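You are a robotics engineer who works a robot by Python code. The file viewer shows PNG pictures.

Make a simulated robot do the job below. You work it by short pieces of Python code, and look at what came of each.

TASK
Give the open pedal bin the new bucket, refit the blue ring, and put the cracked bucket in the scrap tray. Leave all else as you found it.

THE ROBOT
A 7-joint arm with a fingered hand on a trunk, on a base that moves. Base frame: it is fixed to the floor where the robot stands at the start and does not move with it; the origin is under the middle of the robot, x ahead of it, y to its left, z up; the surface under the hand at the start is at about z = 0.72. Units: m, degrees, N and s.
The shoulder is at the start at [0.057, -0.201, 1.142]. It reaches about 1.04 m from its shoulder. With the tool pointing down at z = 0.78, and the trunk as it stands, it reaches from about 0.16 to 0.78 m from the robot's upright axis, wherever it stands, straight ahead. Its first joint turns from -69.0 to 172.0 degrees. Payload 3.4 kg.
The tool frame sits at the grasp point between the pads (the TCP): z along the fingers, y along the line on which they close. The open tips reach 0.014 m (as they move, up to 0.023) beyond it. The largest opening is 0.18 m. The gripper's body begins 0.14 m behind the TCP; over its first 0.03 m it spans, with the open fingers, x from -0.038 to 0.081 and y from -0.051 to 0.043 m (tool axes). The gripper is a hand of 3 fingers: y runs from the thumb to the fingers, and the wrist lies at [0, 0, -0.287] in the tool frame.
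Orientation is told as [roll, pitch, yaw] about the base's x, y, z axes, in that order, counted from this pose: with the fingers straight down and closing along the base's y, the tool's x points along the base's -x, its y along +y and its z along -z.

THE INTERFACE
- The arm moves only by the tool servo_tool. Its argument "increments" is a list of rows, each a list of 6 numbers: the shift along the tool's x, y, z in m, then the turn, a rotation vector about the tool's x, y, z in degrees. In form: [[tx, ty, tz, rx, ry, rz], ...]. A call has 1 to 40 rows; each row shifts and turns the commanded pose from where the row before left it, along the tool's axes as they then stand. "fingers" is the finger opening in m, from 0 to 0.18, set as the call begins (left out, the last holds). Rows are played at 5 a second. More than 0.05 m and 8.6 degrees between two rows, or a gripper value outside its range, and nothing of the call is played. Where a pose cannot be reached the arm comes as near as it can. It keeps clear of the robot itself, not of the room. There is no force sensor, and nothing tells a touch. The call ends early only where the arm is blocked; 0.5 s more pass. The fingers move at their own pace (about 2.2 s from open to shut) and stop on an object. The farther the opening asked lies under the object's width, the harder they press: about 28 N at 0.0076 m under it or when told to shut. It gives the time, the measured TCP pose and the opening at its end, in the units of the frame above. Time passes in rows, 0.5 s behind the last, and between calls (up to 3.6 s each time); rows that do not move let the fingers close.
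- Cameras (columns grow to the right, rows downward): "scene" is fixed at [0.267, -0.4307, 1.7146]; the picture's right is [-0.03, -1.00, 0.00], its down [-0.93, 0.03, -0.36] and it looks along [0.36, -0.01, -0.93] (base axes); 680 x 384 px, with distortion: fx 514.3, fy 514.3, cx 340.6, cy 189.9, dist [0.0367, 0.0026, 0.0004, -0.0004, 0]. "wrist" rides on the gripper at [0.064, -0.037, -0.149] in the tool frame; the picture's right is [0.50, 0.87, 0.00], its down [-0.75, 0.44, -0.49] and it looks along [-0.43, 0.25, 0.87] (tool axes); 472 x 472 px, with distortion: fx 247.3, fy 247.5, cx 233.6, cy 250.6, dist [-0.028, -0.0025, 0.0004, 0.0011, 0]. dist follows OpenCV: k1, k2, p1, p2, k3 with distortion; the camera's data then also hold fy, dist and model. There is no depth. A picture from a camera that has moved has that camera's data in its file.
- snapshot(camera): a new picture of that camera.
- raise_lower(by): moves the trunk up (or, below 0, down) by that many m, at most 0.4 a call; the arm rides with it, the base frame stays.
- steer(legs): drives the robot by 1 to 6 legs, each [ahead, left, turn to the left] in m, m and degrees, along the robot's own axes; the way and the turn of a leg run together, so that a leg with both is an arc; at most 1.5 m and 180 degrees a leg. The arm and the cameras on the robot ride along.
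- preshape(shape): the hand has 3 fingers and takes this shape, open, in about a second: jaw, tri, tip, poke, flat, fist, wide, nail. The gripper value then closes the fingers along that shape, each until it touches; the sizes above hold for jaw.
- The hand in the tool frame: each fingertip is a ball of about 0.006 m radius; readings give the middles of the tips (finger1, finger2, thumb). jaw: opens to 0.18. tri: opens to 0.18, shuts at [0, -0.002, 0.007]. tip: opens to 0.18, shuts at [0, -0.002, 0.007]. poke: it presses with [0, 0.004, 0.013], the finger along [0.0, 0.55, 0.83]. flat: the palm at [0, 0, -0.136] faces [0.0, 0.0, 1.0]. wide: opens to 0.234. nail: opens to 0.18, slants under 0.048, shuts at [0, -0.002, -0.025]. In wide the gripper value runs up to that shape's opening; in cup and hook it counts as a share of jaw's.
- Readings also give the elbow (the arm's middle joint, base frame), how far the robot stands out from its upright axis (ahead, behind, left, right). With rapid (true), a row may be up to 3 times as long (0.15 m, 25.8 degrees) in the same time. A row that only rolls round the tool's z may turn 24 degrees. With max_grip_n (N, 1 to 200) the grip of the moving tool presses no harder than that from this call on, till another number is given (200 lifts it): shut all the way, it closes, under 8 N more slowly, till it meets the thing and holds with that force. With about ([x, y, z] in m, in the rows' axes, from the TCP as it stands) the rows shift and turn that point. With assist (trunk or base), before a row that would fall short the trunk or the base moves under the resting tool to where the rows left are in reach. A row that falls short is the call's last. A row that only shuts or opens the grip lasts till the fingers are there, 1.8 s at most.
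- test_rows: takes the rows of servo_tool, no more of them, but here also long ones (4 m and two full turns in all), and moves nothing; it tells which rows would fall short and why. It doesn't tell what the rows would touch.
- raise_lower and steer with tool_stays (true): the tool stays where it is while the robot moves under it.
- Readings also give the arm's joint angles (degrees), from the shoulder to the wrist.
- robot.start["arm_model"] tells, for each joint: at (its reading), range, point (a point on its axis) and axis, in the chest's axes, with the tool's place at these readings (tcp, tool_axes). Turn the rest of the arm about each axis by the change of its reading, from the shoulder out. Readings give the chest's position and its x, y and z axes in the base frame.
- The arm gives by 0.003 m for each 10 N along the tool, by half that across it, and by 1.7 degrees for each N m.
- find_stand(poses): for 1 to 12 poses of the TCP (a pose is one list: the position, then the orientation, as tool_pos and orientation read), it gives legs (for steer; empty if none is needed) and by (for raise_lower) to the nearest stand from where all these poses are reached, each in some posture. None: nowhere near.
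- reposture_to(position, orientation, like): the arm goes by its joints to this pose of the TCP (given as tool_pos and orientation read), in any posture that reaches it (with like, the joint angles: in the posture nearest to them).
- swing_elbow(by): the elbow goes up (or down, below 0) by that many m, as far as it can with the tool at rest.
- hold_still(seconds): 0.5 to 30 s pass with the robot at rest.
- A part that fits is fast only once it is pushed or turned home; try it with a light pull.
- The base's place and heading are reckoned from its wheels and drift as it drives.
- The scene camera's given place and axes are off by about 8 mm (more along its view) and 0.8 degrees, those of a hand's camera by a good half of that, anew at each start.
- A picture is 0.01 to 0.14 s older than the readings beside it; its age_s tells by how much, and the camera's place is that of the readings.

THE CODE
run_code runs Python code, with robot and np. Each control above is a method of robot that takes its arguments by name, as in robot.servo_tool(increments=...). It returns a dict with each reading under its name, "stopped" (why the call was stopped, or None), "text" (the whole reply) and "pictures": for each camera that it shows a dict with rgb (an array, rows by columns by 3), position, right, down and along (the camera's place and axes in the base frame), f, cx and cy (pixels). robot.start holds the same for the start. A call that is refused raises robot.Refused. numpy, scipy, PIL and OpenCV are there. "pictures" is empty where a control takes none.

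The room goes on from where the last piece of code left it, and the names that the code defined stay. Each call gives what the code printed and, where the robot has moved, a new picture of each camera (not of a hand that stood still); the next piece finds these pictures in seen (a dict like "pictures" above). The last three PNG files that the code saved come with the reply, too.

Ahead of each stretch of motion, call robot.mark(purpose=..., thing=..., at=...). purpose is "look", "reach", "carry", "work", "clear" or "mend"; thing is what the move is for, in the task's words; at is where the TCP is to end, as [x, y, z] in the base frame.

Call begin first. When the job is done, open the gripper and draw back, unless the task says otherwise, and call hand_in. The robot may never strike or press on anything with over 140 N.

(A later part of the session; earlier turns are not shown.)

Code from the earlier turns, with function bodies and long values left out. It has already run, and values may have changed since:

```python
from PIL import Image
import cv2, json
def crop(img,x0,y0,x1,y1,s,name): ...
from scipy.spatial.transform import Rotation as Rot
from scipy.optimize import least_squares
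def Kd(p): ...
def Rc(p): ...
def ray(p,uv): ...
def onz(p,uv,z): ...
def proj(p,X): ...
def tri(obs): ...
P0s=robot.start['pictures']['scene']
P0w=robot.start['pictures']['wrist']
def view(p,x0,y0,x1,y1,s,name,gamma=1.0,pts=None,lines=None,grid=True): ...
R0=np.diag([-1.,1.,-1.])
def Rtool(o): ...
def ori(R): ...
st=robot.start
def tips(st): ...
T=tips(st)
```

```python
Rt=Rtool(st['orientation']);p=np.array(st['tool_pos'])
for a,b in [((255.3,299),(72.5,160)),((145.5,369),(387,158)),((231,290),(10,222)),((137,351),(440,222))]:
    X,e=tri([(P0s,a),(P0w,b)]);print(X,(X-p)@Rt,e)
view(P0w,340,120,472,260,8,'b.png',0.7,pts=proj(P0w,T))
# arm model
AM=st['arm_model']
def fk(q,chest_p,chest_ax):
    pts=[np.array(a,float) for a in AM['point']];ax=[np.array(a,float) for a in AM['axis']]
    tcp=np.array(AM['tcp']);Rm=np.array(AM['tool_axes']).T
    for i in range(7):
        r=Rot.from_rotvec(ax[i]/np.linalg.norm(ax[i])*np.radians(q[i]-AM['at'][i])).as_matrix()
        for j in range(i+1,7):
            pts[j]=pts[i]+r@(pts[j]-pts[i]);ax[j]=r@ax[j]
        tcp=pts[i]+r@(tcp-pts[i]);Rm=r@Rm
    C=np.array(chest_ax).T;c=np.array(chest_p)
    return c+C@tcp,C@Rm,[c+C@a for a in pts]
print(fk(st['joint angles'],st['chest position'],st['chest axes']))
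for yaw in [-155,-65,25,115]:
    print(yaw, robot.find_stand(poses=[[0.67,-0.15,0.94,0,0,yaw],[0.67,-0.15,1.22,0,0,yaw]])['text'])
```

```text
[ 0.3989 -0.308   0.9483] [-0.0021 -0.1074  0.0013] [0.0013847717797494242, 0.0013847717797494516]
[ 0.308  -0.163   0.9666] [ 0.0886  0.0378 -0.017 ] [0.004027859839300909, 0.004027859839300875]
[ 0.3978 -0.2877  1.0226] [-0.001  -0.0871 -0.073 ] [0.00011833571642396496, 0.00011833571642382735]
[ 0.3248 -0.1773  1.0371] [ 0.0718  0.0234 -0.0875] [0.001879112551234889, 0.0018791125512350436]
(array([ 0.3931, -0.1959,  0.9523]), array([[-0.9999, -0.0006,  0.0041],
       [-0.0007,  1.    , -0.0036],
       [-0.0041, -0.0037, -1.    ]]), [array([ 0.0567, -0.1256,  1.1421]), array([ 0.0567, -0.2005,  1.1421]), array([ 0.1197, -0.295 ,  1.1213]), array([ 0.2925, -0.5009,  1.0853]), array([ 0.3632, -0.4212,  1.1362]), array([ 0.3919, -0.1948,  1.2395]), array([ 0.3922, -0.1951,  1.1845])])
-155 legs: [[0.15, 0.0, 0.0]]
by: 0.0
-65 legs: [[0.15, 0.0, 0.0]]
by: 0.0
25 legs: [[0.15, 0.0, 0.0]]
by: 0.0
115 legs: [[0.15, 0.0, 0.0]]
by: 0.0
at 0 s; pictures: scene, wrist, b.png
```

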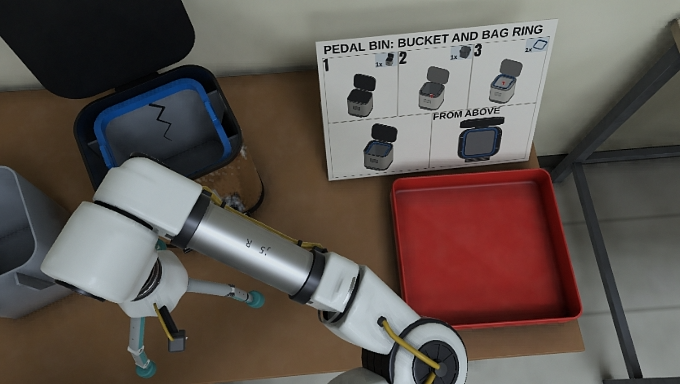

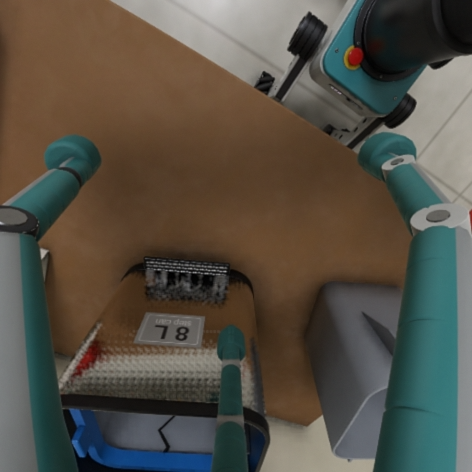

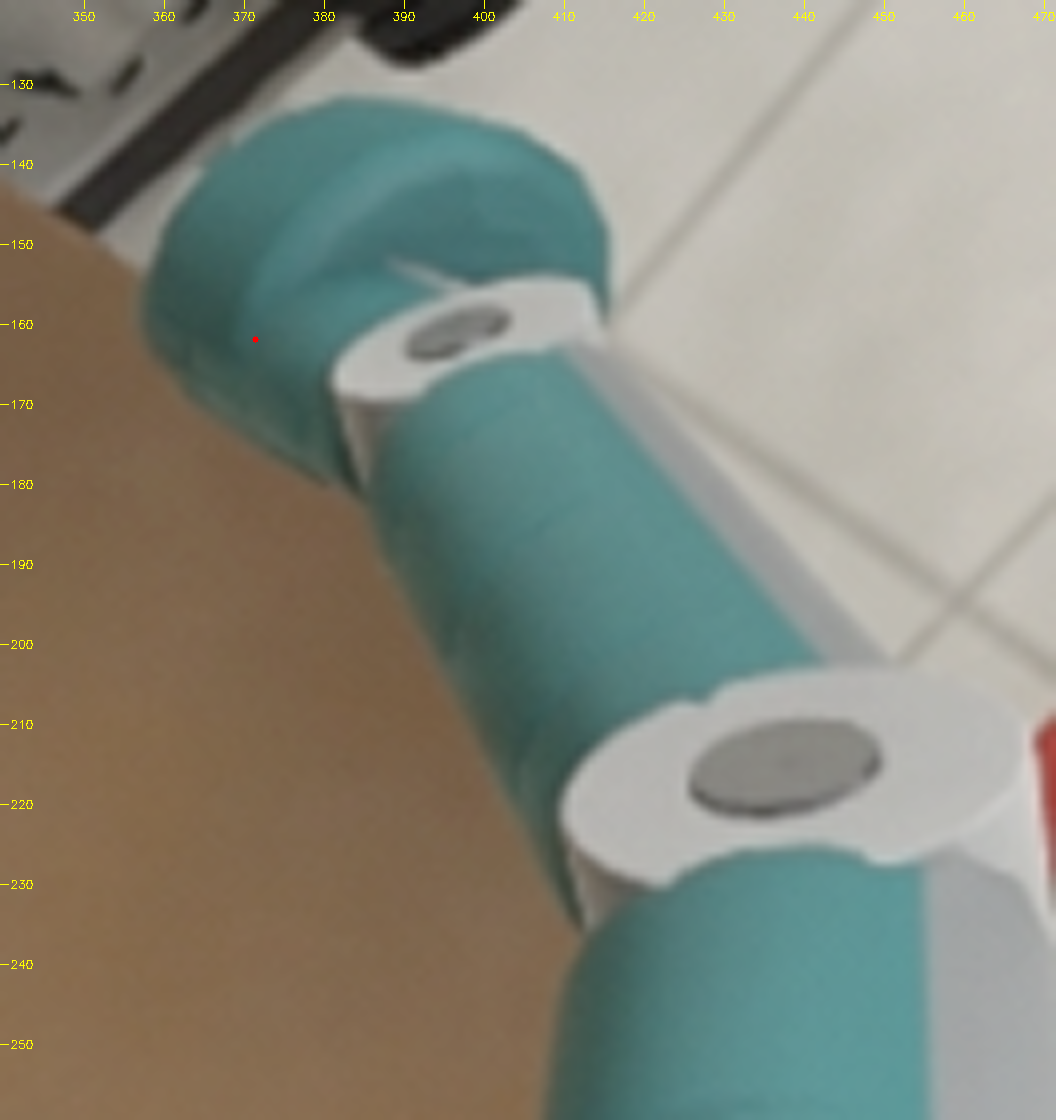

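```python
def mkrows(p,R,wps,dmax=0.03,amax=6.0):
    rows=[]
    for (p1,R1) in wps:
        p1=np.array(p1,float)
        rv=Rot.from_matrix(R.T@R1).as_rotvec()
        n=int(max(1,np.ceil(np.linalg.norm(p1-p)/dmax),np.ceil(np.degrees(np.linalg.norm(rv))/amax)))
        d=(p1-p)/n;r=Rot.from_rotvec(rv/n).as_matrix()
        for i in range(n):
            rows.append(list(R.T@d)+list(np.degrees(rv/n)));R=R@r
        p=p1
    return [[float(x) for x in r] for r in rows]
Y=lambda yaw:Rtool([0,0,yaw])
p0=np.array(st['tool_pos']);Rs=Rtool(st['orientation'])
for tgt,yaw in [([0.665,-0.149,1.05],9),([0.665,-0.149,1.2],9),([0.54,0.18,1.2],99),([0.52,-0.71,1.0],9)]:
    print(tgt,robot.test_rows(increments=mkrows(p0,Rs,[(tgt,Y(yaw))],1,200))['text'])
lo=np.array(AM['range'])[:,0];hi=np.array(AM['range'])[:,1]
def ik(p,R,cp,ca,q0):
    def f(q):
        a,b,_=fk(q,cp,ca)
        return np.r_[(a-p)*100,Rot.from_matrix(b.T@R).as_rotvec()*30,(q-q0)*0.0005]
    s=least_squares(f,np.clip(q0,lo+1,hi-1),bounds=(lo,hi));return s.x,np.linalg.norm(s.fun[:6])
q0=np.array(st['joint angles'])
for cp,ca in [([0.04,-0.005,1.3],st['chest axes']),([0.0,-0.005,1.3],np.eye(3)),([0.0,-0.005,1.4],np.eye(3))]:
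    print(cp)
    for tgt,yaw in [([0.665,-0.149,0.94],9),([0.665,-0.149,1.2],9),([0.54,0.18,0.94],99),([0.54,0.18,1.2],99),([0.52,-0.71,0.93],9),([0.45,-0.38,0.73],9)]:
        q,e=ik(np.array(tgt),Y(yaw),cp,ca,q0);print('  ',tgt,yaw,q.round(0),round(e,3))
```

```text
[0.665, -0.149, 1.05] every row is in reach
fingertips at the last pose, as now bent (base frame): [[0.574, -0.114, 1.044], [0.738, -0.088, 1.044], [0.678, -0.244, 1.044]]
[0.665, -0.149, 1.2] every row is in reach
fingertips at the last pose, as now bent (base frame): [[0.574, -0.114, 1.194], [0.738, -0.088, 1.194], [0.678, -0.243, 1.194]]
[0.54, 0.18, 1.2] every row is in reach
fingertips at the last pose, as now bent (base frame): [[0.504, 0.091, 1.194], [0.479, 0.255, 1.194], [0.634, 0.195, 1.194]]
[0.52, -0.71, 1.0] every row is in reach
fingertips at the last pose, as now bent (base frame): [[0.428, -0.675, 0.994], [0.592, -0.649, 0.994], [0.532, -0.804, 0.994]]
[0.04, -0.005, 1.3]
   [0.665, -0.149, 0.94] 9 [  79.   31.  -67.   68. -110.   96.  114.] 0.0
   [0.665, -0.149, 1.2] 9 [102.  27. -66.  61. -99. 115. 113.] 0.0
   [0.54, 0.18, 0.94] 99 [  82.   -2.  -78.   67. -108.   95.   57.] 0.0
   [0.54, 0.18, 1.2] 99 [103.  -6. -66.  59. -97. 113.  56.] 0.0
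   [0.52, -0.71, 0.93] 9 [  69.   71.  -58.   41. -100.   87.   50.] 0.0
   [0.45, -0.38, 0.73] 9 [  48.   68.  -69.   92. -109.   65.  106.] 0.0
[0.0, -0.005, 1.3]
   [0.665, -0.149, 0.94] 9 [  74.   26.  -69.   56. -109.   94.  108.] 0.0
   [0.665, -0.149, 1.2] 9 [  96.   22.  -65.   48. -104.  113.  106.] 0.0
   [0.54, 0.18, 0.94] 99 [  77.   -4.  -78.   57. -108.   93.   50.] 0.0
   [0.54, 0.18, 1.2] 99 [ 98.  -8. -68.  49. -98. 111.  48.] 0.0
   [0.52, -0.71, 0.93] 9 [  69.   62.  -61.   27. -104.   87.   44.] 0.0
   [0.45, -0.38, 0.73] 9 [  44.   63.  -71.   85. -108.   67.  103.] 0.0
[0.0, -0.005, 1.4]
   [0.665, -0.149, 0.94] 9 [  67.   23.  -70.   50. -112.   85.  105.] 0.0
   [0.665, -0.149, 1.2] 9 [  87.   25.  -66.   56. -105.  106.  108.] 0.0
   [0.54, 0.18, 0.94] 99 [  69.   -5.  -82.   51. -112.   85.   47.] 0.0
   [0.54, 0.18, 1.2] 99 [  89.   -5.  -72.   56. -101.  104.   51.] 0.0
   [0.52, -0.71, 0.93] 9 [  64.   53.  -60.   10. -101.   77.   36.] 0.001
   [0.45, -0.38, 0.73] 9 [  39.   55.  -72.   71. -110.   58.   98.] 0.0
at 0 s; pictures: scene, wrist
```

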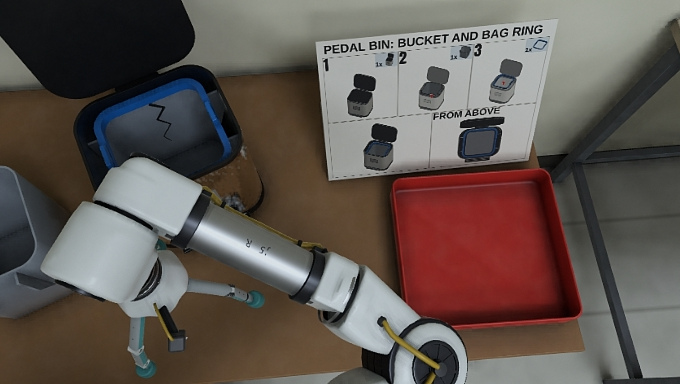

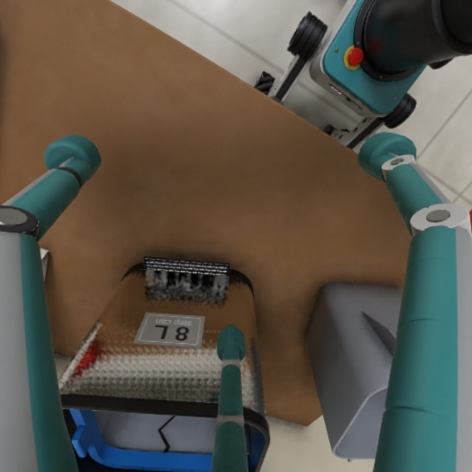

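```python
robot.mark(purpose="reach",thing="blue ring",at=[0.397,-0.2,1.11])
r=robot.raise_lower(by=0.16);print(r['text'])
cur=r
```

```text
t: 2.7
tool_pos: [0.3953, -0.2003, 1.1082]
orientation: [0.2, 0.3, 0.0]
width: 0.1797
shape: jaw
fingertips: [[0.0832, 0.0485, 0.0067], [-0.0836, 0.048, 0.0064], [0.0004, -0.0962, 0.0072]]
joint angles: [72.7, 53.0, -52.5, 117.5, -89.1, 115.4, 151.1]
elbow: [0.2712, -0.4935, 1.2452]
trunk travel left (down, up): [-0.41, 0.132]
robot x, y, heading: [-0.0017, 0.0018, -0.1]
stands out: [0.51, 0.256, 0.238, 0.582]
chest position: [0.0078, -0.0057, 1.3044]
chest axes: [[0.9999, 0.0001, -0.0145], [0.0, 1.0, 0.0046], [0.0145, -0.0046, 0.9999]]
at 3 s; pictures: scene, wrist
```

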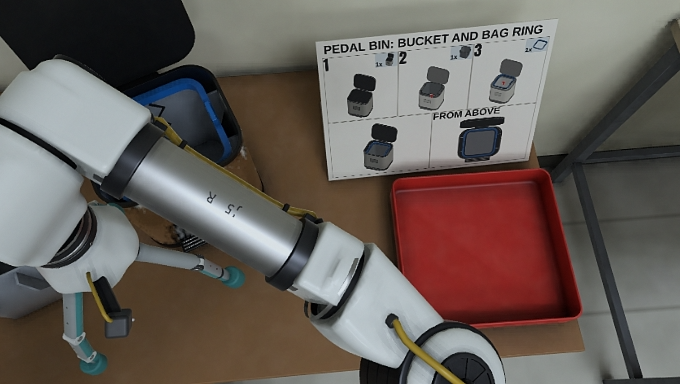

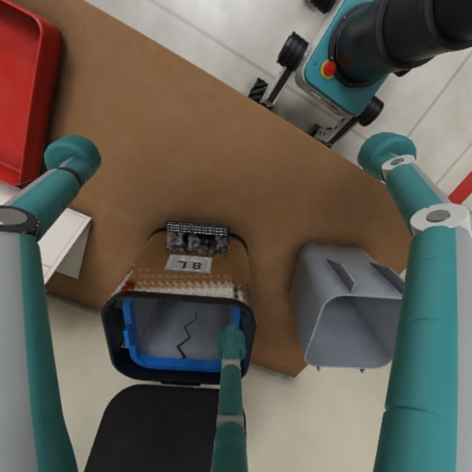

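```python
P1s,P1w=seen['scene'],seen['wrist']
print({k:v for k,v in P1w.items() if k!='rgb'})
view(P1w,90,210,270,400,6,'a.png',0.6)
view(P1w,280,230,420,385,7,'b.png',0.8)
```

```text
{'position': array([ 0.3339, -0.2368,  1.2567]), 'right': array([-0.5001,  0.866 ,  0.0055]), 'down': array([0.756 , 0.4335, 0.4905]), 'along': array([ 0.4224,  0.2494, -0.8715]), 'f': 247.3, 'cx': 233.6, 'cy': 250.6, 'fy': 247.5, 'dist': array([-0.028 , -0.0025,  0.0004,  0.0011,  0.    ]), 'model': 'radial', 'age_s': 0.134}
at 3 s; pictures: a.png, b.png
```

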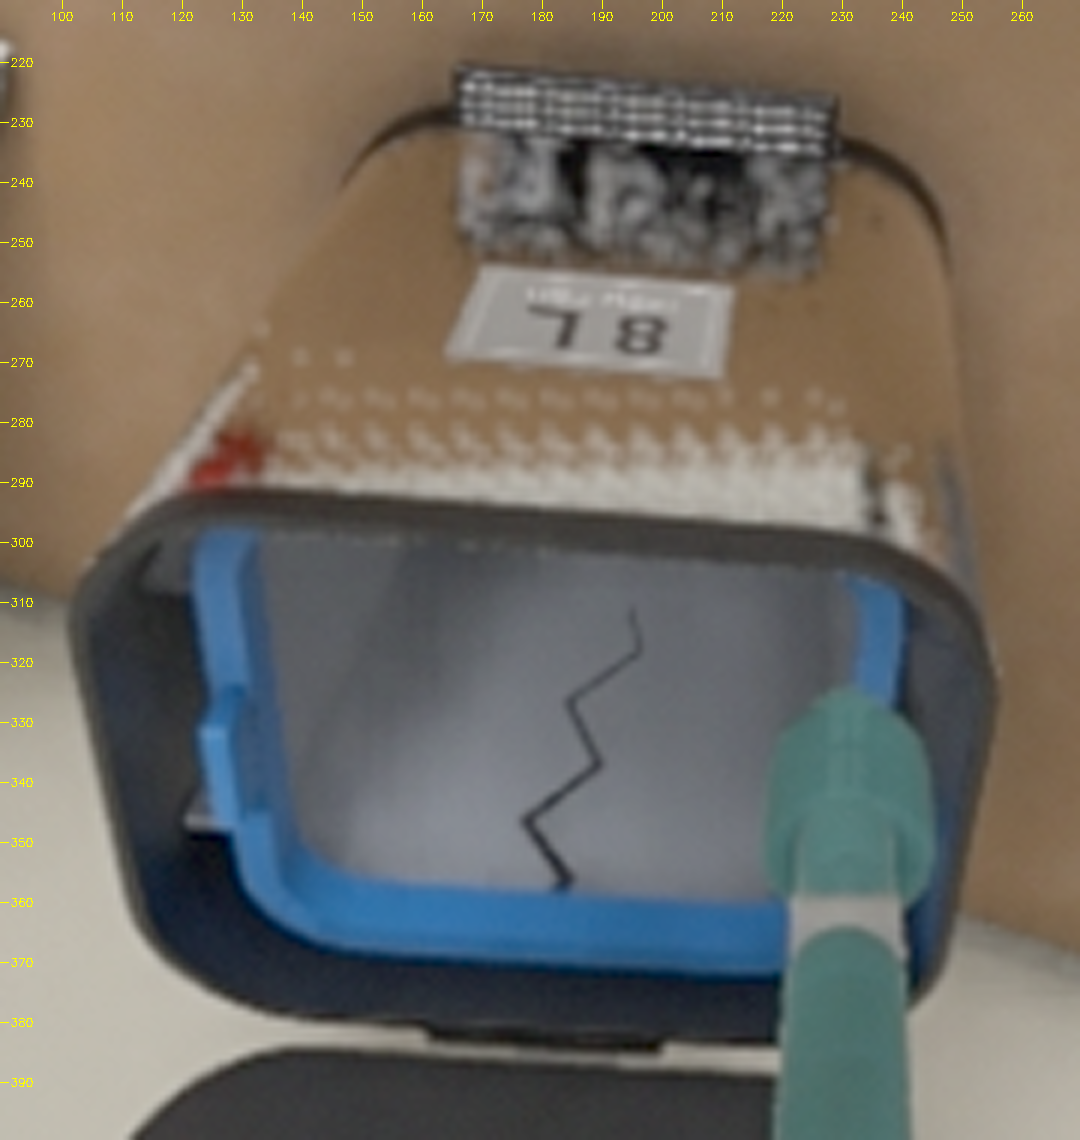

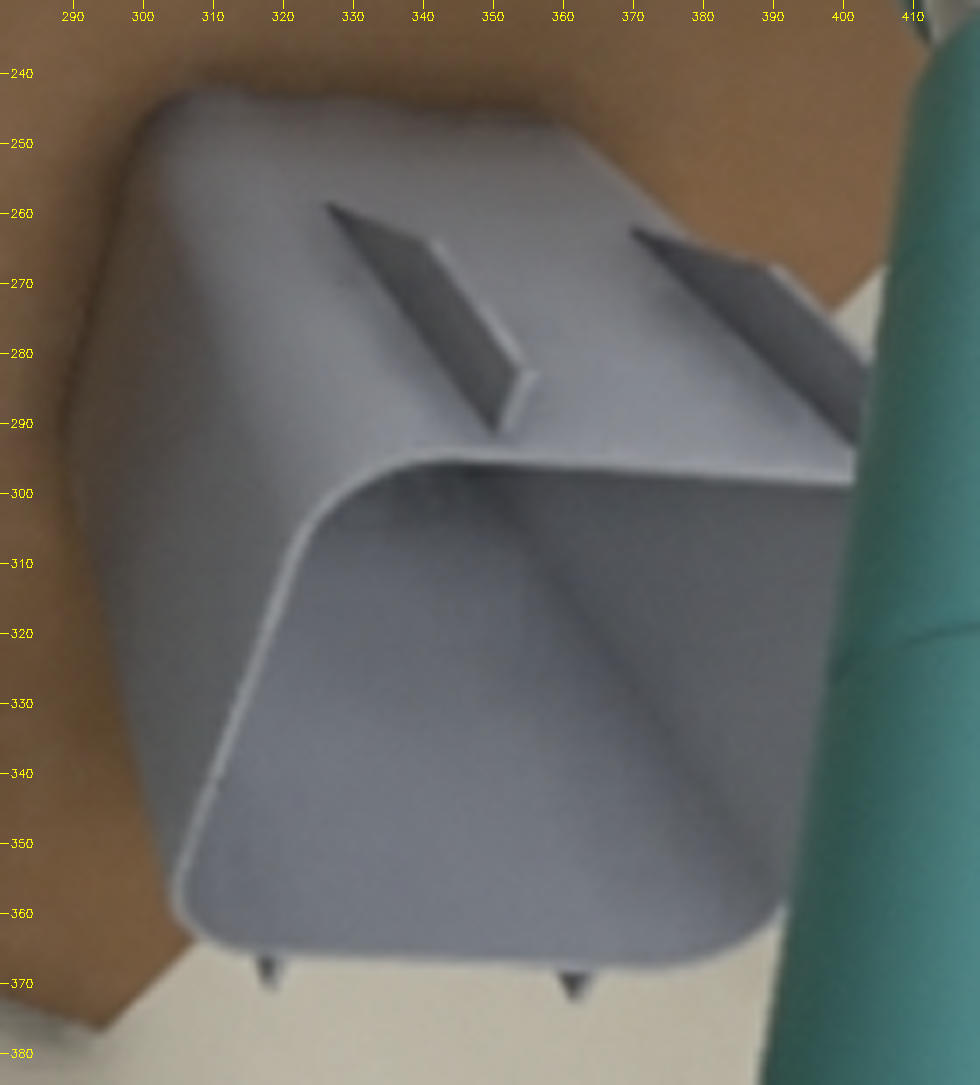

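```python
def rr_sdf(P,c,yaw,a,b,rad):
    t=np.radians(yaw);u=np.array([np.cos(t),np.sin(t)]);v=np.array([-u[1],u[0]])
    d=np.atleast_2d(P)[:,:2]-np.array(c)
    q=np.abs(np.c_[d@u,d@v])-np.array([a-rad,b-rad])
    return np.linalg.norm(np.maximum(q,0),axis=1)+np.minimum(q.max(1),0)-rad
def rr_pts(c,yaw,a,b,rad,z,n=8):
    t=np.radians(yaw);u=np.array([np.cos(t),np.sin(t)]);v=np.array([-u[1],u[0]]);L=[]
    for k,(sx,sy) in enumerate([(1,1),(-1,1),(-1,-1),(1,-1)]):
        for th in np.linspace(k*np.pi/2,(k+1)*np.pi/2,n):
            L.append(np.r_[np.array(c)+u*(sx*(a-rad)+rad*np.cos(th))+v*(sy*(b-rad)+rad*np.sin(th)),z])
    L.append(L[0]);L=np.array(L);out=[]
    for i in range(len(L)-1):
        m=max(1,int(np.linalg.norm(L[i+1]-L[i])/0.01))
        out+= [L[i]+(L[i+1]-L[i])*j/m for j in range(m)]
    return np.array(out+[L[-1]])
def fitrr(obs,x0,fix={}):
    names=['cx','cy','yaw','a','b','rad','z'];free=[i for i,n in enumerate(names) if n not in fix]
    def full(x):
        f=np.array(x0,float);f[free]=x
        for n,v in fix.items(): f[names.index(n)]=v
        return f
    def res(x):
        f=full(x);return np.concatenate([rr_sdf(np.array([onz(p,uv,f[6]) for uv in L]),f[:2],*f[2:6]) for p,L in obs])*1000
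    s=least_squares(res,np.array(x0,float)[free],loss='soft_l1',x_scale=np.array([.01,.01,1,.01,.01,.01,.01])[free]);return full(s.x),np.sqrt(np.mean(s.fun**2)),s.fun
ringS=[(110,105),(140,93.5),(180,78.5),(190,78),(200,82),(206,90),(221,124),(229.5,142),(231,149),(228,156),(93.5,128),(94.5,120),(100,111),(96,138)]
ringW1=[(122,302),(124,316),(128.5,349),(131,358),(137,365),(146,368),(170,370),(200,372),(218,372.5),(240.3,310),(239,324)]
ringW0=[(68,408),(75,424),(89,453),(95,461),(105,466),(130,468.5),(170,470.5)]
print('ring',fitrr([(P0s,ringS),(P1w,ringW1),(P0w,ringW0)],[0.665,-0.149,24,0.092,0.096,0.03,0.957])[:2])
bkS=[(2,166.5),(9,168),(14,174),(22,200),(32,230),(35.5,243),(33.5,255),(26,263.5),(15,269),(2,274)]
bkW0=[(385,387.5),(375,392),(367,399),(350,424),(335,446.5),(334,453),(339,457),(355,458.5),(372,458.5)]
bkW1=[(400,298),(370,296.5),(345,295),(333,297),(324,304),(316,325),(306,352),(305.5,359),(310,364),(330,366),(370,367.5),(383,365.5),(390,360.5)]
f,e,_=fitrr([(P0s,bkS),(P1w,bkW1),(P0w,bkW0)],[0.54,0.18,24,0.092,0.09,0.03,0.95]);print('bucket',f,e)
print(fitrr([(P1w,bkW1),(P0w,bkW0)],[0.54,0.18,24,0.092,0.09,0.03,0.95])[:2])
for nm,o in dict(finbot=[(P0s,(55,283.5)),(P0w,(361,311)),(P1w,(326,258.5))],finknee=[(P0s,(40,289.5)),(P0w,(388,328.5)),(P1w,(341,264))],fintop=[(P0s,(18,283.5)),(P1w,(355,283))],finroot=[(P0s,(15,272)),(P1w,(351,291.5))],farfin=[(P0w,(349.5,461)),(P1w,(318.5,370.5))],crack1=[(P0s,(149,104)),(P0w,(168.5,446.5)),(P1w,(184.5,356.5))],crack2=[(P0s,(164,107)),(P0w,(159,429.5)),(P1w,(177.5,346.5))],tabn=[(P0s,(214.3,119.5)),(P0w,(74.5,440)),(P1w,(125,331.5))],pedR=[(P0w,(144,256.5)),(P1w,(165.5,220.5))],pedL=[(P0w,(229,263.5)),(P1w,(229.5,226))],tablecorner=[(P0w,(307,426)),(P1w,(294,377))]).items(): print(nm,tri(o))
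```

```text
ring (array([ 0.6651, -0.1473, 23.6469,  0.0933,  0.0943,  0.0336,  0.9598]), np.float64(2.8061624561664082))
bucket [ 0.5222  0.1437 24.3501  0.0941  0.0896  0.0335  0.9408] 3.4025500883769273
(array([ 0.5278,  0.1479, 25.1203,  0.0921,  0.0887,  0.0302,  0.9383]), np.float64(0.7143796272619536))
finbot (array([0.4588, 0.0516, 0.8316]), [0.003917129890576456, 0.0018513337742170947, 0.004922491519990219])
finknee (array([0.4382, 0.0448, 0.8852]), [0.003872782000413955, 0.001916292000026604, 0.0051840895891655135])
fintop (array([0.429 , 0.0237, 0.9724]), [0.002339898485927973, 0.0023398984859279593])
finroot (array([0.4467, 0.0355, 0.9658]), [0.001683105949681881, 0.0016831059496818538])
farfin (array([0.6499, 0.153 , 0.9345]), [0.0007605772487035985, 0.0007605772487038611])
crack1 (array([ 0.7419, -0.1108,  0.9351]), [0.0017813253806379995, 0.0013583804709712405, 0.002787539408606508])
crack2 (array([ 0.748 , -0.1283,  0.9141]), [0.002407461332565512, 0.000994569606484206, 0.0029617369727824388])
tabn (array([ 0.687 , -0.2347,  0.9733]), [0.0018641993094566892, 0.0005030140591887552, 0.0019527725822215498])
pedR (array([ 0.5913, -0.261 ,  0.7438]), [0.0006170197533107915, 0.0006170197533106176])
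pedL (array([ 0.5333, -0.1299,  0.7413]), [0.0005998874509797237, 0.0005998874509797427])
tablecorner (array([0.917 , 0.3458, 0.7328]), [0.0015342470344856202, 0.0015342470344856852])
at 3 s; pictures: none, as the robot has not moved
```

```python
from scipy.spatial.transform import Slerp
def pose(r=None):
    r=r or cur; return np.array(r['tool_pos'],float),Rtool(r['orientation'])
def path_rows(wps,v=0.035,w=6.0,blend=0.04,ease=True,start=None):
    p,R=start or pose()
    P=[p]+[np.array(a,float) for a,_ in wps];Rs=[R]+[b for _,b in wps]
    # cost-parameterised polyline
    seg=[max(np.linalg.norm(P[i+1]-P[i])/v,np.degrees(Rot.from_matrix(Rs[i].T@Rs[i+1]).magnitude())/w,1e-6) for i in range(len(P)-1)]
    s=np.r_[0,np.cumsum(seg)];sl=Slerp(s,Rot.from_matrix(np.array(Rs)));P=np.array(P)
    def at(t):
        x=np.array([np.interp(t,s,P[:,k]) for k in range(3)])
        for i in range(1,len(P)-1):
            h=min(blend/v,seg[i-1]/2,seg[i]/2)
            if h>0 and abs(t-s[i])<h:
                A=P[i]+(P[i-1]-P[i])*h/seg[i-1];B=P[i]+(P[i+1]-P[i])*h/seg[i];k=(t-s[i]+h)/(2*h)
                x=(1-k)**2*A+2*k*(1-k)*P[i]+k*k*B
        return x,sl(min(max(t,0),s[-1])).as_matrix()
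    tot=s[-1]
    if ease and tot>2:
        n=int(np.ceil(tot+2));wt=np.ones(n);wt[0]=wt[-1]=0.35;wt[1]=wt[-2]=0.7
    else:
        n=int(max(1,np.ceil(tot)));wt=np.ones(n)
    ts=np.cumsum(wt)/wt.sum()*tot
    rows=[]
    for t in ts:
        x,Rn=at(t);rows.append([float(a) for a in np.r_[R.T@(x-p),np.degrees(Rot.from_matrix(R.T@Rn).as_rotvec())]]);p,R=x,Rn
    return rows
log=[]
def short(r):
    print({k:r[k] for k in ['t','tool_pos','orientation','width','joint angles','stopped'] if k in r}); print('tips',r.get('fingertips'),'chest',r.get('chest position'))
def go(wps,fingers=None,pad=0,pre=0,full=False,**kw):
    global cur
    pk={k:kw.pop(k) for k in ['v','w','blend','ease','start'] if k in kw}
    rows=[[0.]*6]*pre+(path_rows(wps,**pk) if wps else [])+[[0.]*6]*pad
    if fingers is not None: kw['fingers']=fingers
    r=robot.servo_tool(increments=rows,**kw);cur=r;log.append(r)
    print(len(rows),'rows')
    if full or r['stopped']: print(r['text'])
    else: short(r)
    return r
def dirv(a): return np.array([np.cos(np.radians(a)),np.sin(np.radians(a)),0])
tg=np.array([0.665,-0.148,1.07])+0.012*dirv(159)
print(robot.test_rows(increments=path_rows([(tg,Y(9))]))['text'])
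robot.mark(purpose="reach",thing="blue ring",at=tg.tolist())
r=go([(tg,Y(9))],fingers=0.11,full=True)
```

```text
every row is in reach
fingertips at the last pose, as now bent (base frame): [[0.564, -0.109, 1.066], [0.728, -0.083, 1.067], [0.669, -0.238, 1.067]]
10 rows
t: 6.2
tool_pos: [0.6543, -0.1438, 1.0749]
orientation: [-0.2, -0.3, 9.0]
width: 0.1092
shape: jaw
fingertips: [[0.0535, 0.0313, 0.0069], [-0.0527, 0.0312, 0.0069], [-0.0004, -0.061, 0.0068]]
joint angles: [90.1, 29.2, -78.1, 63.4, -96.3, 99.9, 114.5]
elbow: [0.3749, -0.3635, 1.3084]
joints allow a turn about the tool's z of: [60.0, -280.0]
trunk travel left (down, up): [-0.41, 0.132]
robot x, y, heading: [-0.0017, 0.0018, -0.1]
stands out: [0.74, 0.256, 0.239, 0.445]
chest position: [0.0075, -0.0048, 1.3035]
chest axes: [[0.9999, 0.0001, -0.0159], [0.0, 1.0, 0.0036], [0.0159, -0.0036, 0.9999]]
at 6 s; pictures: scene, wrist
```

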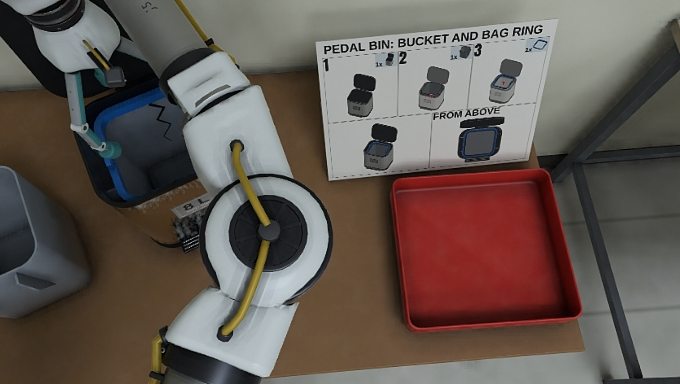

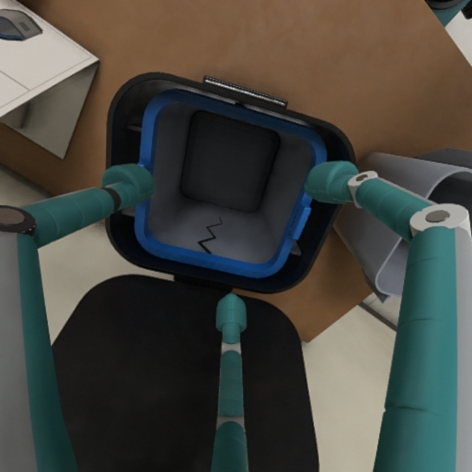

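```python
P2s,P2w=seen['scene'],seen['wrist'];r2=cur
view(P2w,95,60,235,300,6,'a.png',0.55)
view(P2w,225,60,365,300,6,'b.png',0.55)
view(P2s,60,70,230,260,7,'c.png',0.55)
```

```text
at 6 s; pictures: a.png, b.png, c.png
```

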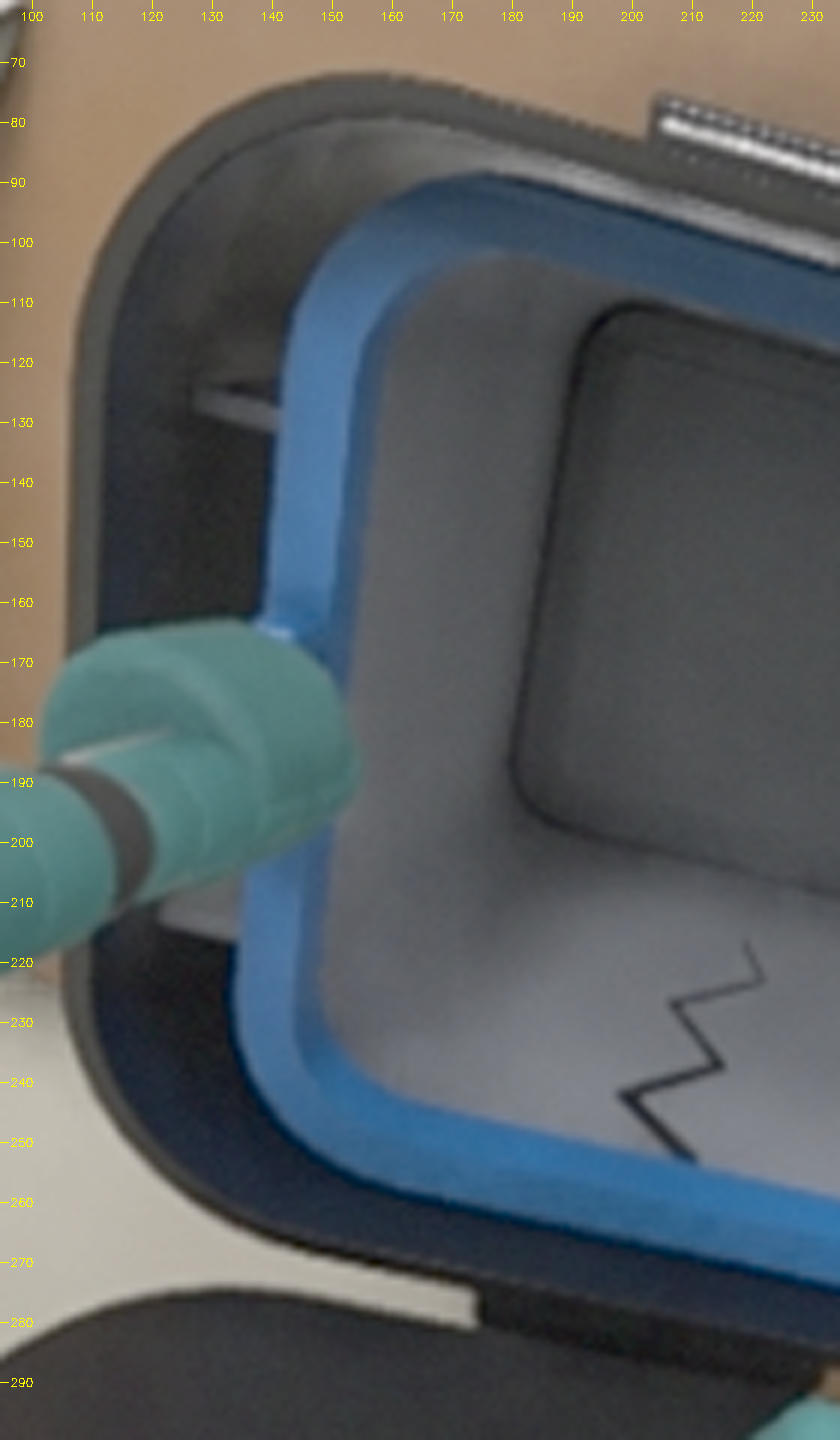

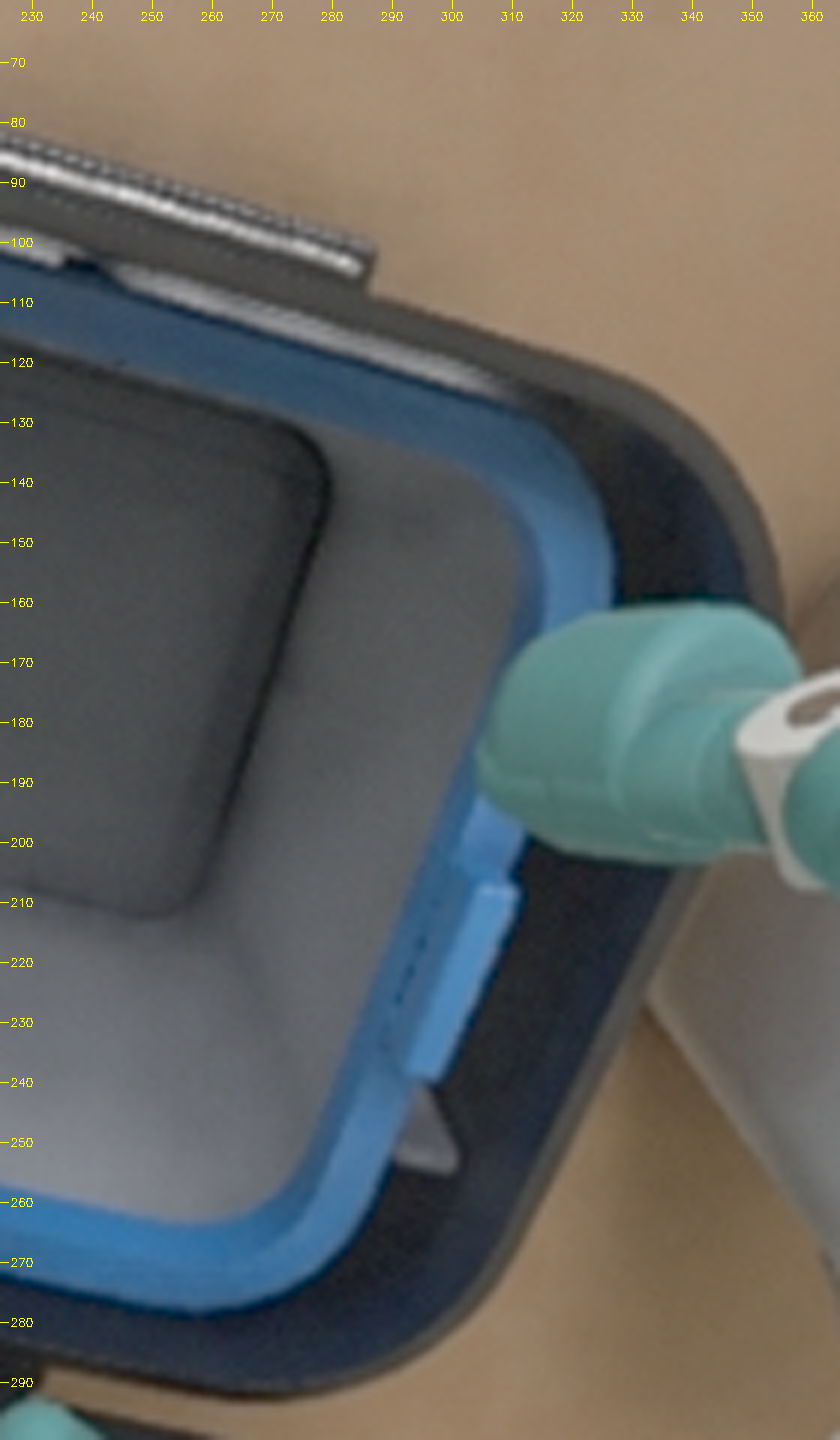

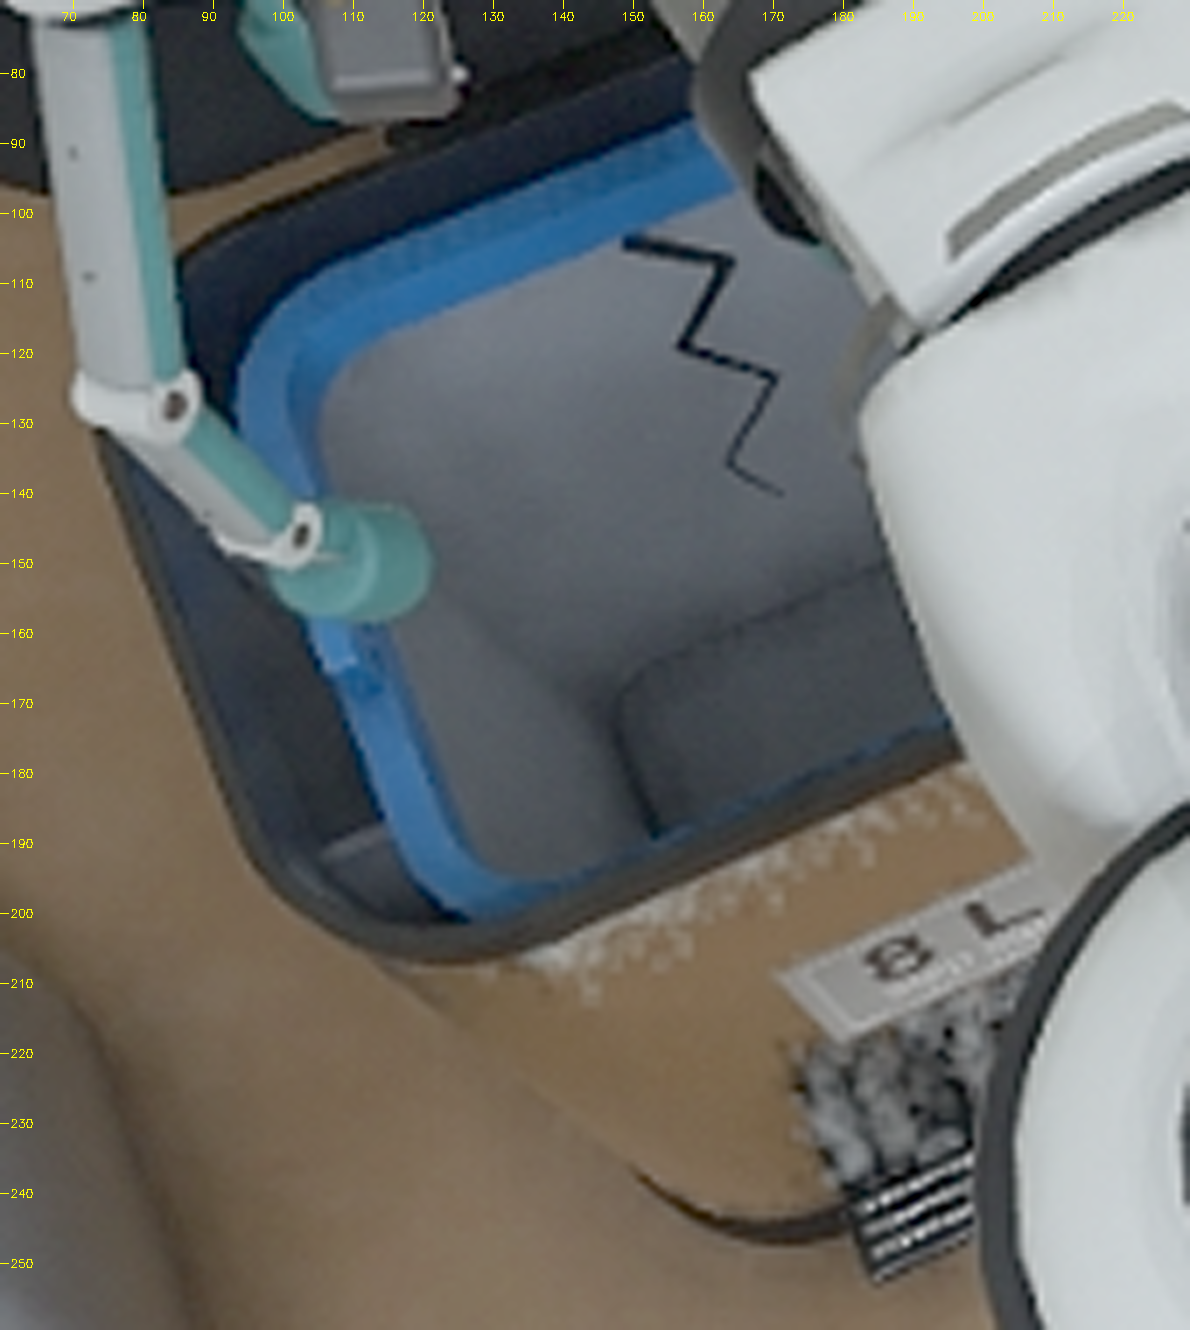

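```python
def sheet(items,name,h=12,s=10,gamma=0.7):
    tiles=[]
    for p,uv in items:
        img=np.pad(p['rgb'],((h+2,h+2),(h+2,h+2),(0,0)));x,y=int(round(uv[0])),int(round(uv[1]))
        a=img[y+2:y+2+2*h+1,x+2:x+2+2*h+1].astype(np.float32)/255
        a=cv2.resize((a**gamma*255).astype(np.uint8),None,fx=s,fy=s,interpolation=cv2.INTER_CUBIC)
        c=(int((uv[0]-x+h+.5)*s),int((uv[1]-y+h+.5)*s));cv2.circle(a,c,2,(255,0,0),-1);cv2.putText(a,"%.1f,%.1f"%tuple(uv),(3,12),0,0.45,(255,255,0),1);tiles.append(a)
    while len(tiles)%5: tiles.append(np.zeros_like(tiles[0]))
    Image.fromarray(np.vstack([np.hstack(tiles[i:i+5]) for i in range(0,len(tiles),5)])).save(name)
V={'s':P0s,'w0':P0w,'w1':P1w,'w2':P2w}
OBS=dict(
c1=dict(s=(149,104),w0=(168.5,446.5),w1=(184.5,356.5),w2=(209.5,252.5)),
c2=dict(s=(164,107),w0=(159,429.5),w1=(177.5,346.5),w2=(198.5,242.5)),
c3=dict(s=(157.3,119),w1=(189.5,337),w2=(215,237)),
c4=dict(s=(170.3,123.5),w1=(184.5,326.5),w2=(206.5,227)),
c5=dict(s=(164,136),w1=(196.3,318.5),w2=(222,222.5)),
pedR=dict(w0=(144,256.5),w1=(165.5,220.5),w2=(204,75)),
pedL=dict(w0=(229,263.5),w1=(229.5,226),w2=(287.5,101),s=(184.7,253)),
lab1=dict(w0=(204.7,316),w1=(212.3,257.3),s=(180,218)),
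lab2=dict(w0=(200.5,347.5),w1=(210,273),s=(170.5,209)),
lab3=dict(w0=(146,311.5),w1=(170,253.5)),
tc=dict(w0=(307,426),w1=(294,377),w2=(306,343)),
sign=dict(s=(329,180),w0=(48.5,250),w1=(92,217.5),w2=(100,60)),
finbot=dict(s=(55,283.3),w0=(361,311),w1=(326,258.5)),
finknee=dict(s=(40,289.5),w0=(388,328.5),w1=(341,264)),
tabRn=dict(s=(214.3,119.5),w0=(74.5,440),w1=(125,331.5)),
tabLf=dict(s=(102,145),w2=(295,239)),
tabLn=dict(s=(108.3,165),w2=(308,207.3)),
finLf=dict(s=(87.5,144),w2=(300.5,254)),
)
sheet([(P0s,OBS['sign']['s']),(P0w,OBS['sign']['w0']),(P1w,OBS['sign']['w1']),(P2w,OBS['sign']['w2']),(P2w,OBS['tc']['w2']),(P0s,(55,283)),(P2s,(55,283)),(P0s,(102,145)),(P2s,(108.3,165)),(P1s,(207,244))],'a.png')
CAL=np.zeros(12)
def corr(p,kind,cal=None,extra=np.zeros(6)):
    cal=CAL if cal is None else cal
    d=(cal[:6] if kind=='s' else cal[6:])+extra
    R=Rc(p);Rn=R@Rot.from_rotvec(np.radians(d[3:])).as_matrix()
    q=dict(p);q['position']=np.array(p['position'])+R@d[:3];q['right'],q['down'],q['along']=Rn.T;return q
def BA():
    names=list(OBS);wv=[k for k in V if k[0]=='w']
    X0=np.array([tri([(V[k],uv) for k,uv in OBS[n].items()])[0] for n in names])
    def cams(x):
        C={'s':corr(V['s'],'s',x[:12])}
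        for i,k in enumerate(wv): C[k]=corr(V[k],'w',x[:12],x[12+6*i:18+6*i])
        return C
    nb=12+6*len(wv)
    sig=np.r_[[.005,.005,.008,.5,.5,.5],[.003,.003,.004,.3,.3,.3],[.0007,.0007,.0007,.12,.12,.12]*len(wv)]
    def res(x):
        C=cams(x);X=x[nb:].reshape(-1,3);out=[x[:nb]/sig]
        for n,Xi in zip(names,X):
            for k,uv in OBS[n].items(): out.append((proj(C[k],Xi)[0]-uv)/0.5)
        return np.concatenate(out)
    s=least_squares(res,np.r_[np.zeros(nb),X0.ravel()],loss='soft_l1',f_scale=2,x_scale=np.r_[sig,np.ones(X0.size)*.003])
    C=cams(s.x);X=s.x[nb:].reshape(-1,3)
    for n,Xi in zip(names,X): print(n,Xi,{k:(proj(C[k],Xi)[0]-uv).round(1).tolist() for k,uv in OBS[n].items()})
    print(s.x[:nb].reshape(-1,6));return s.x[:12],C,dict(zip(names,X))
CAL,C,PT=BA()
```

```text
c1 [ 0.7513 -0.1087  0.9255] {'s': [0.4, 0.2], 'w0': [-0.2, 0.1], 'w1': [0.1, -0.3], 'w2': [0.3, 0.5]}
c2 [ 0.7586 -0.126   0.9035] {'s': [-0.2, -0.3], 'w0': [0.1, -0.0], 'w1': [-0.2, -0.0], 'w2': [0.0, -0.3]}
c3 [ 0.7478 -0.1068  0.8784] {'s': [0.0, 0.2], 'w1': [0.1, 0.1], 'w2': [-0.2, 0.0]}
c4 [ 0.7543 -0.1213  0.8494] {'s': [0.2, -0.1], 'w1': [0.0, 0.1], 'w2': [0.2, -0.0]}
c5 [ 0.7407 -0.1017  0.8255] {'s': [-0.3, -0.0], 'w1': [-0.1, -0.2], 'w2': [-0.2, -0.1]}
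pedR [ 0.5864 -0.2628  0.7461] {'w0': [-0.2, 0.0], 'w1': [-0.1, -0.1], 'w2': [0.2, 0.1]}
pedL [ 0.5279 -0.1336  0.746 ] {'w0': [0.2, -0.0], 'w1': [-0.2, -0.1], 'w2': [0.1, 0.0], 's': [0.1, -0.2]}
lab1 [ 0.5658 -0.1497  0.8426] {'w0': [0.0, -0.2], 'w1': [-0.4, 0.2], 's': [-0.2, 0.1]}
lab2 [ 0.5645 -0.1501  0.8969] {'w0': [-0.0, 0.0], 'w1': [-0.1, -0.3], 's': [-0.2, -0.2]}
lab3 [ 0.596  -0.2236  0.8456] {'w0': [-0.1, -0.1], 'w1': [0.2, 0.1]}
tc [0.9224 0.3492 0.7205] {'w0': [-0.7, -0.2], 'w1': [0.2, 0.2], 'w2': [0.4, 0.1]}
sign [ 0.6767 -0.4163  0.7213] {'s': [0.0, 0.3], 'w0': [0.6, 0.3], 'w1': [-0.2, -0.1], 'w2': [-0.4, -0.1]}
finbot [0.4671 0.0687 0.8089] {'s': [0.3, -0.1], 'w0': [-0.0, -0.1], 'w1': [0.4, 0.2]}
finknee [0.4447 0.0588 0.8685] {'s': [-0.1, 0.1], 'w0': [-0.1, 0.1], 'w1': [-0.1, -0.1]}
tabRn [ 0.692  -0.2349  0.9675] {'s': [0.2, 0.0], 'w0': [0.1, 0.1], 'w1': [0.1, 0.0]}
tabLf [ 0.6519 -0.0573  0.9704] {'s': [-0.7, -0.1], 'w2': [-0.3, -0.4]}
tabLn [ 0.617  -0.0717  0.9677] {'s': [0.3, 0.0], 'w2': [0.2, 0.2]}
finLf [ 0.6685 -0.0209  0.9431] {'s': [0.1, 0.0], 'w2': [0.0, 0.1]}
[[-0.0008 -0.0003 -0.0021 -0.085  -0.0505  0.9415]
 [-0.0001  0.0007  0.0012  0.445   0.0009  0.0374]
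 [-0.0001  0.0001  0.0005  0.0419 -0.0408  0.0526]
 [-0.0003 -0.0002 -0.0002  0.02   -0.0501 -0.0017]
 [ 0.0004  0.0001 -0.0003 -0.004   0.0964 -0.0445]]
at 6 s; pictures: a.png
```

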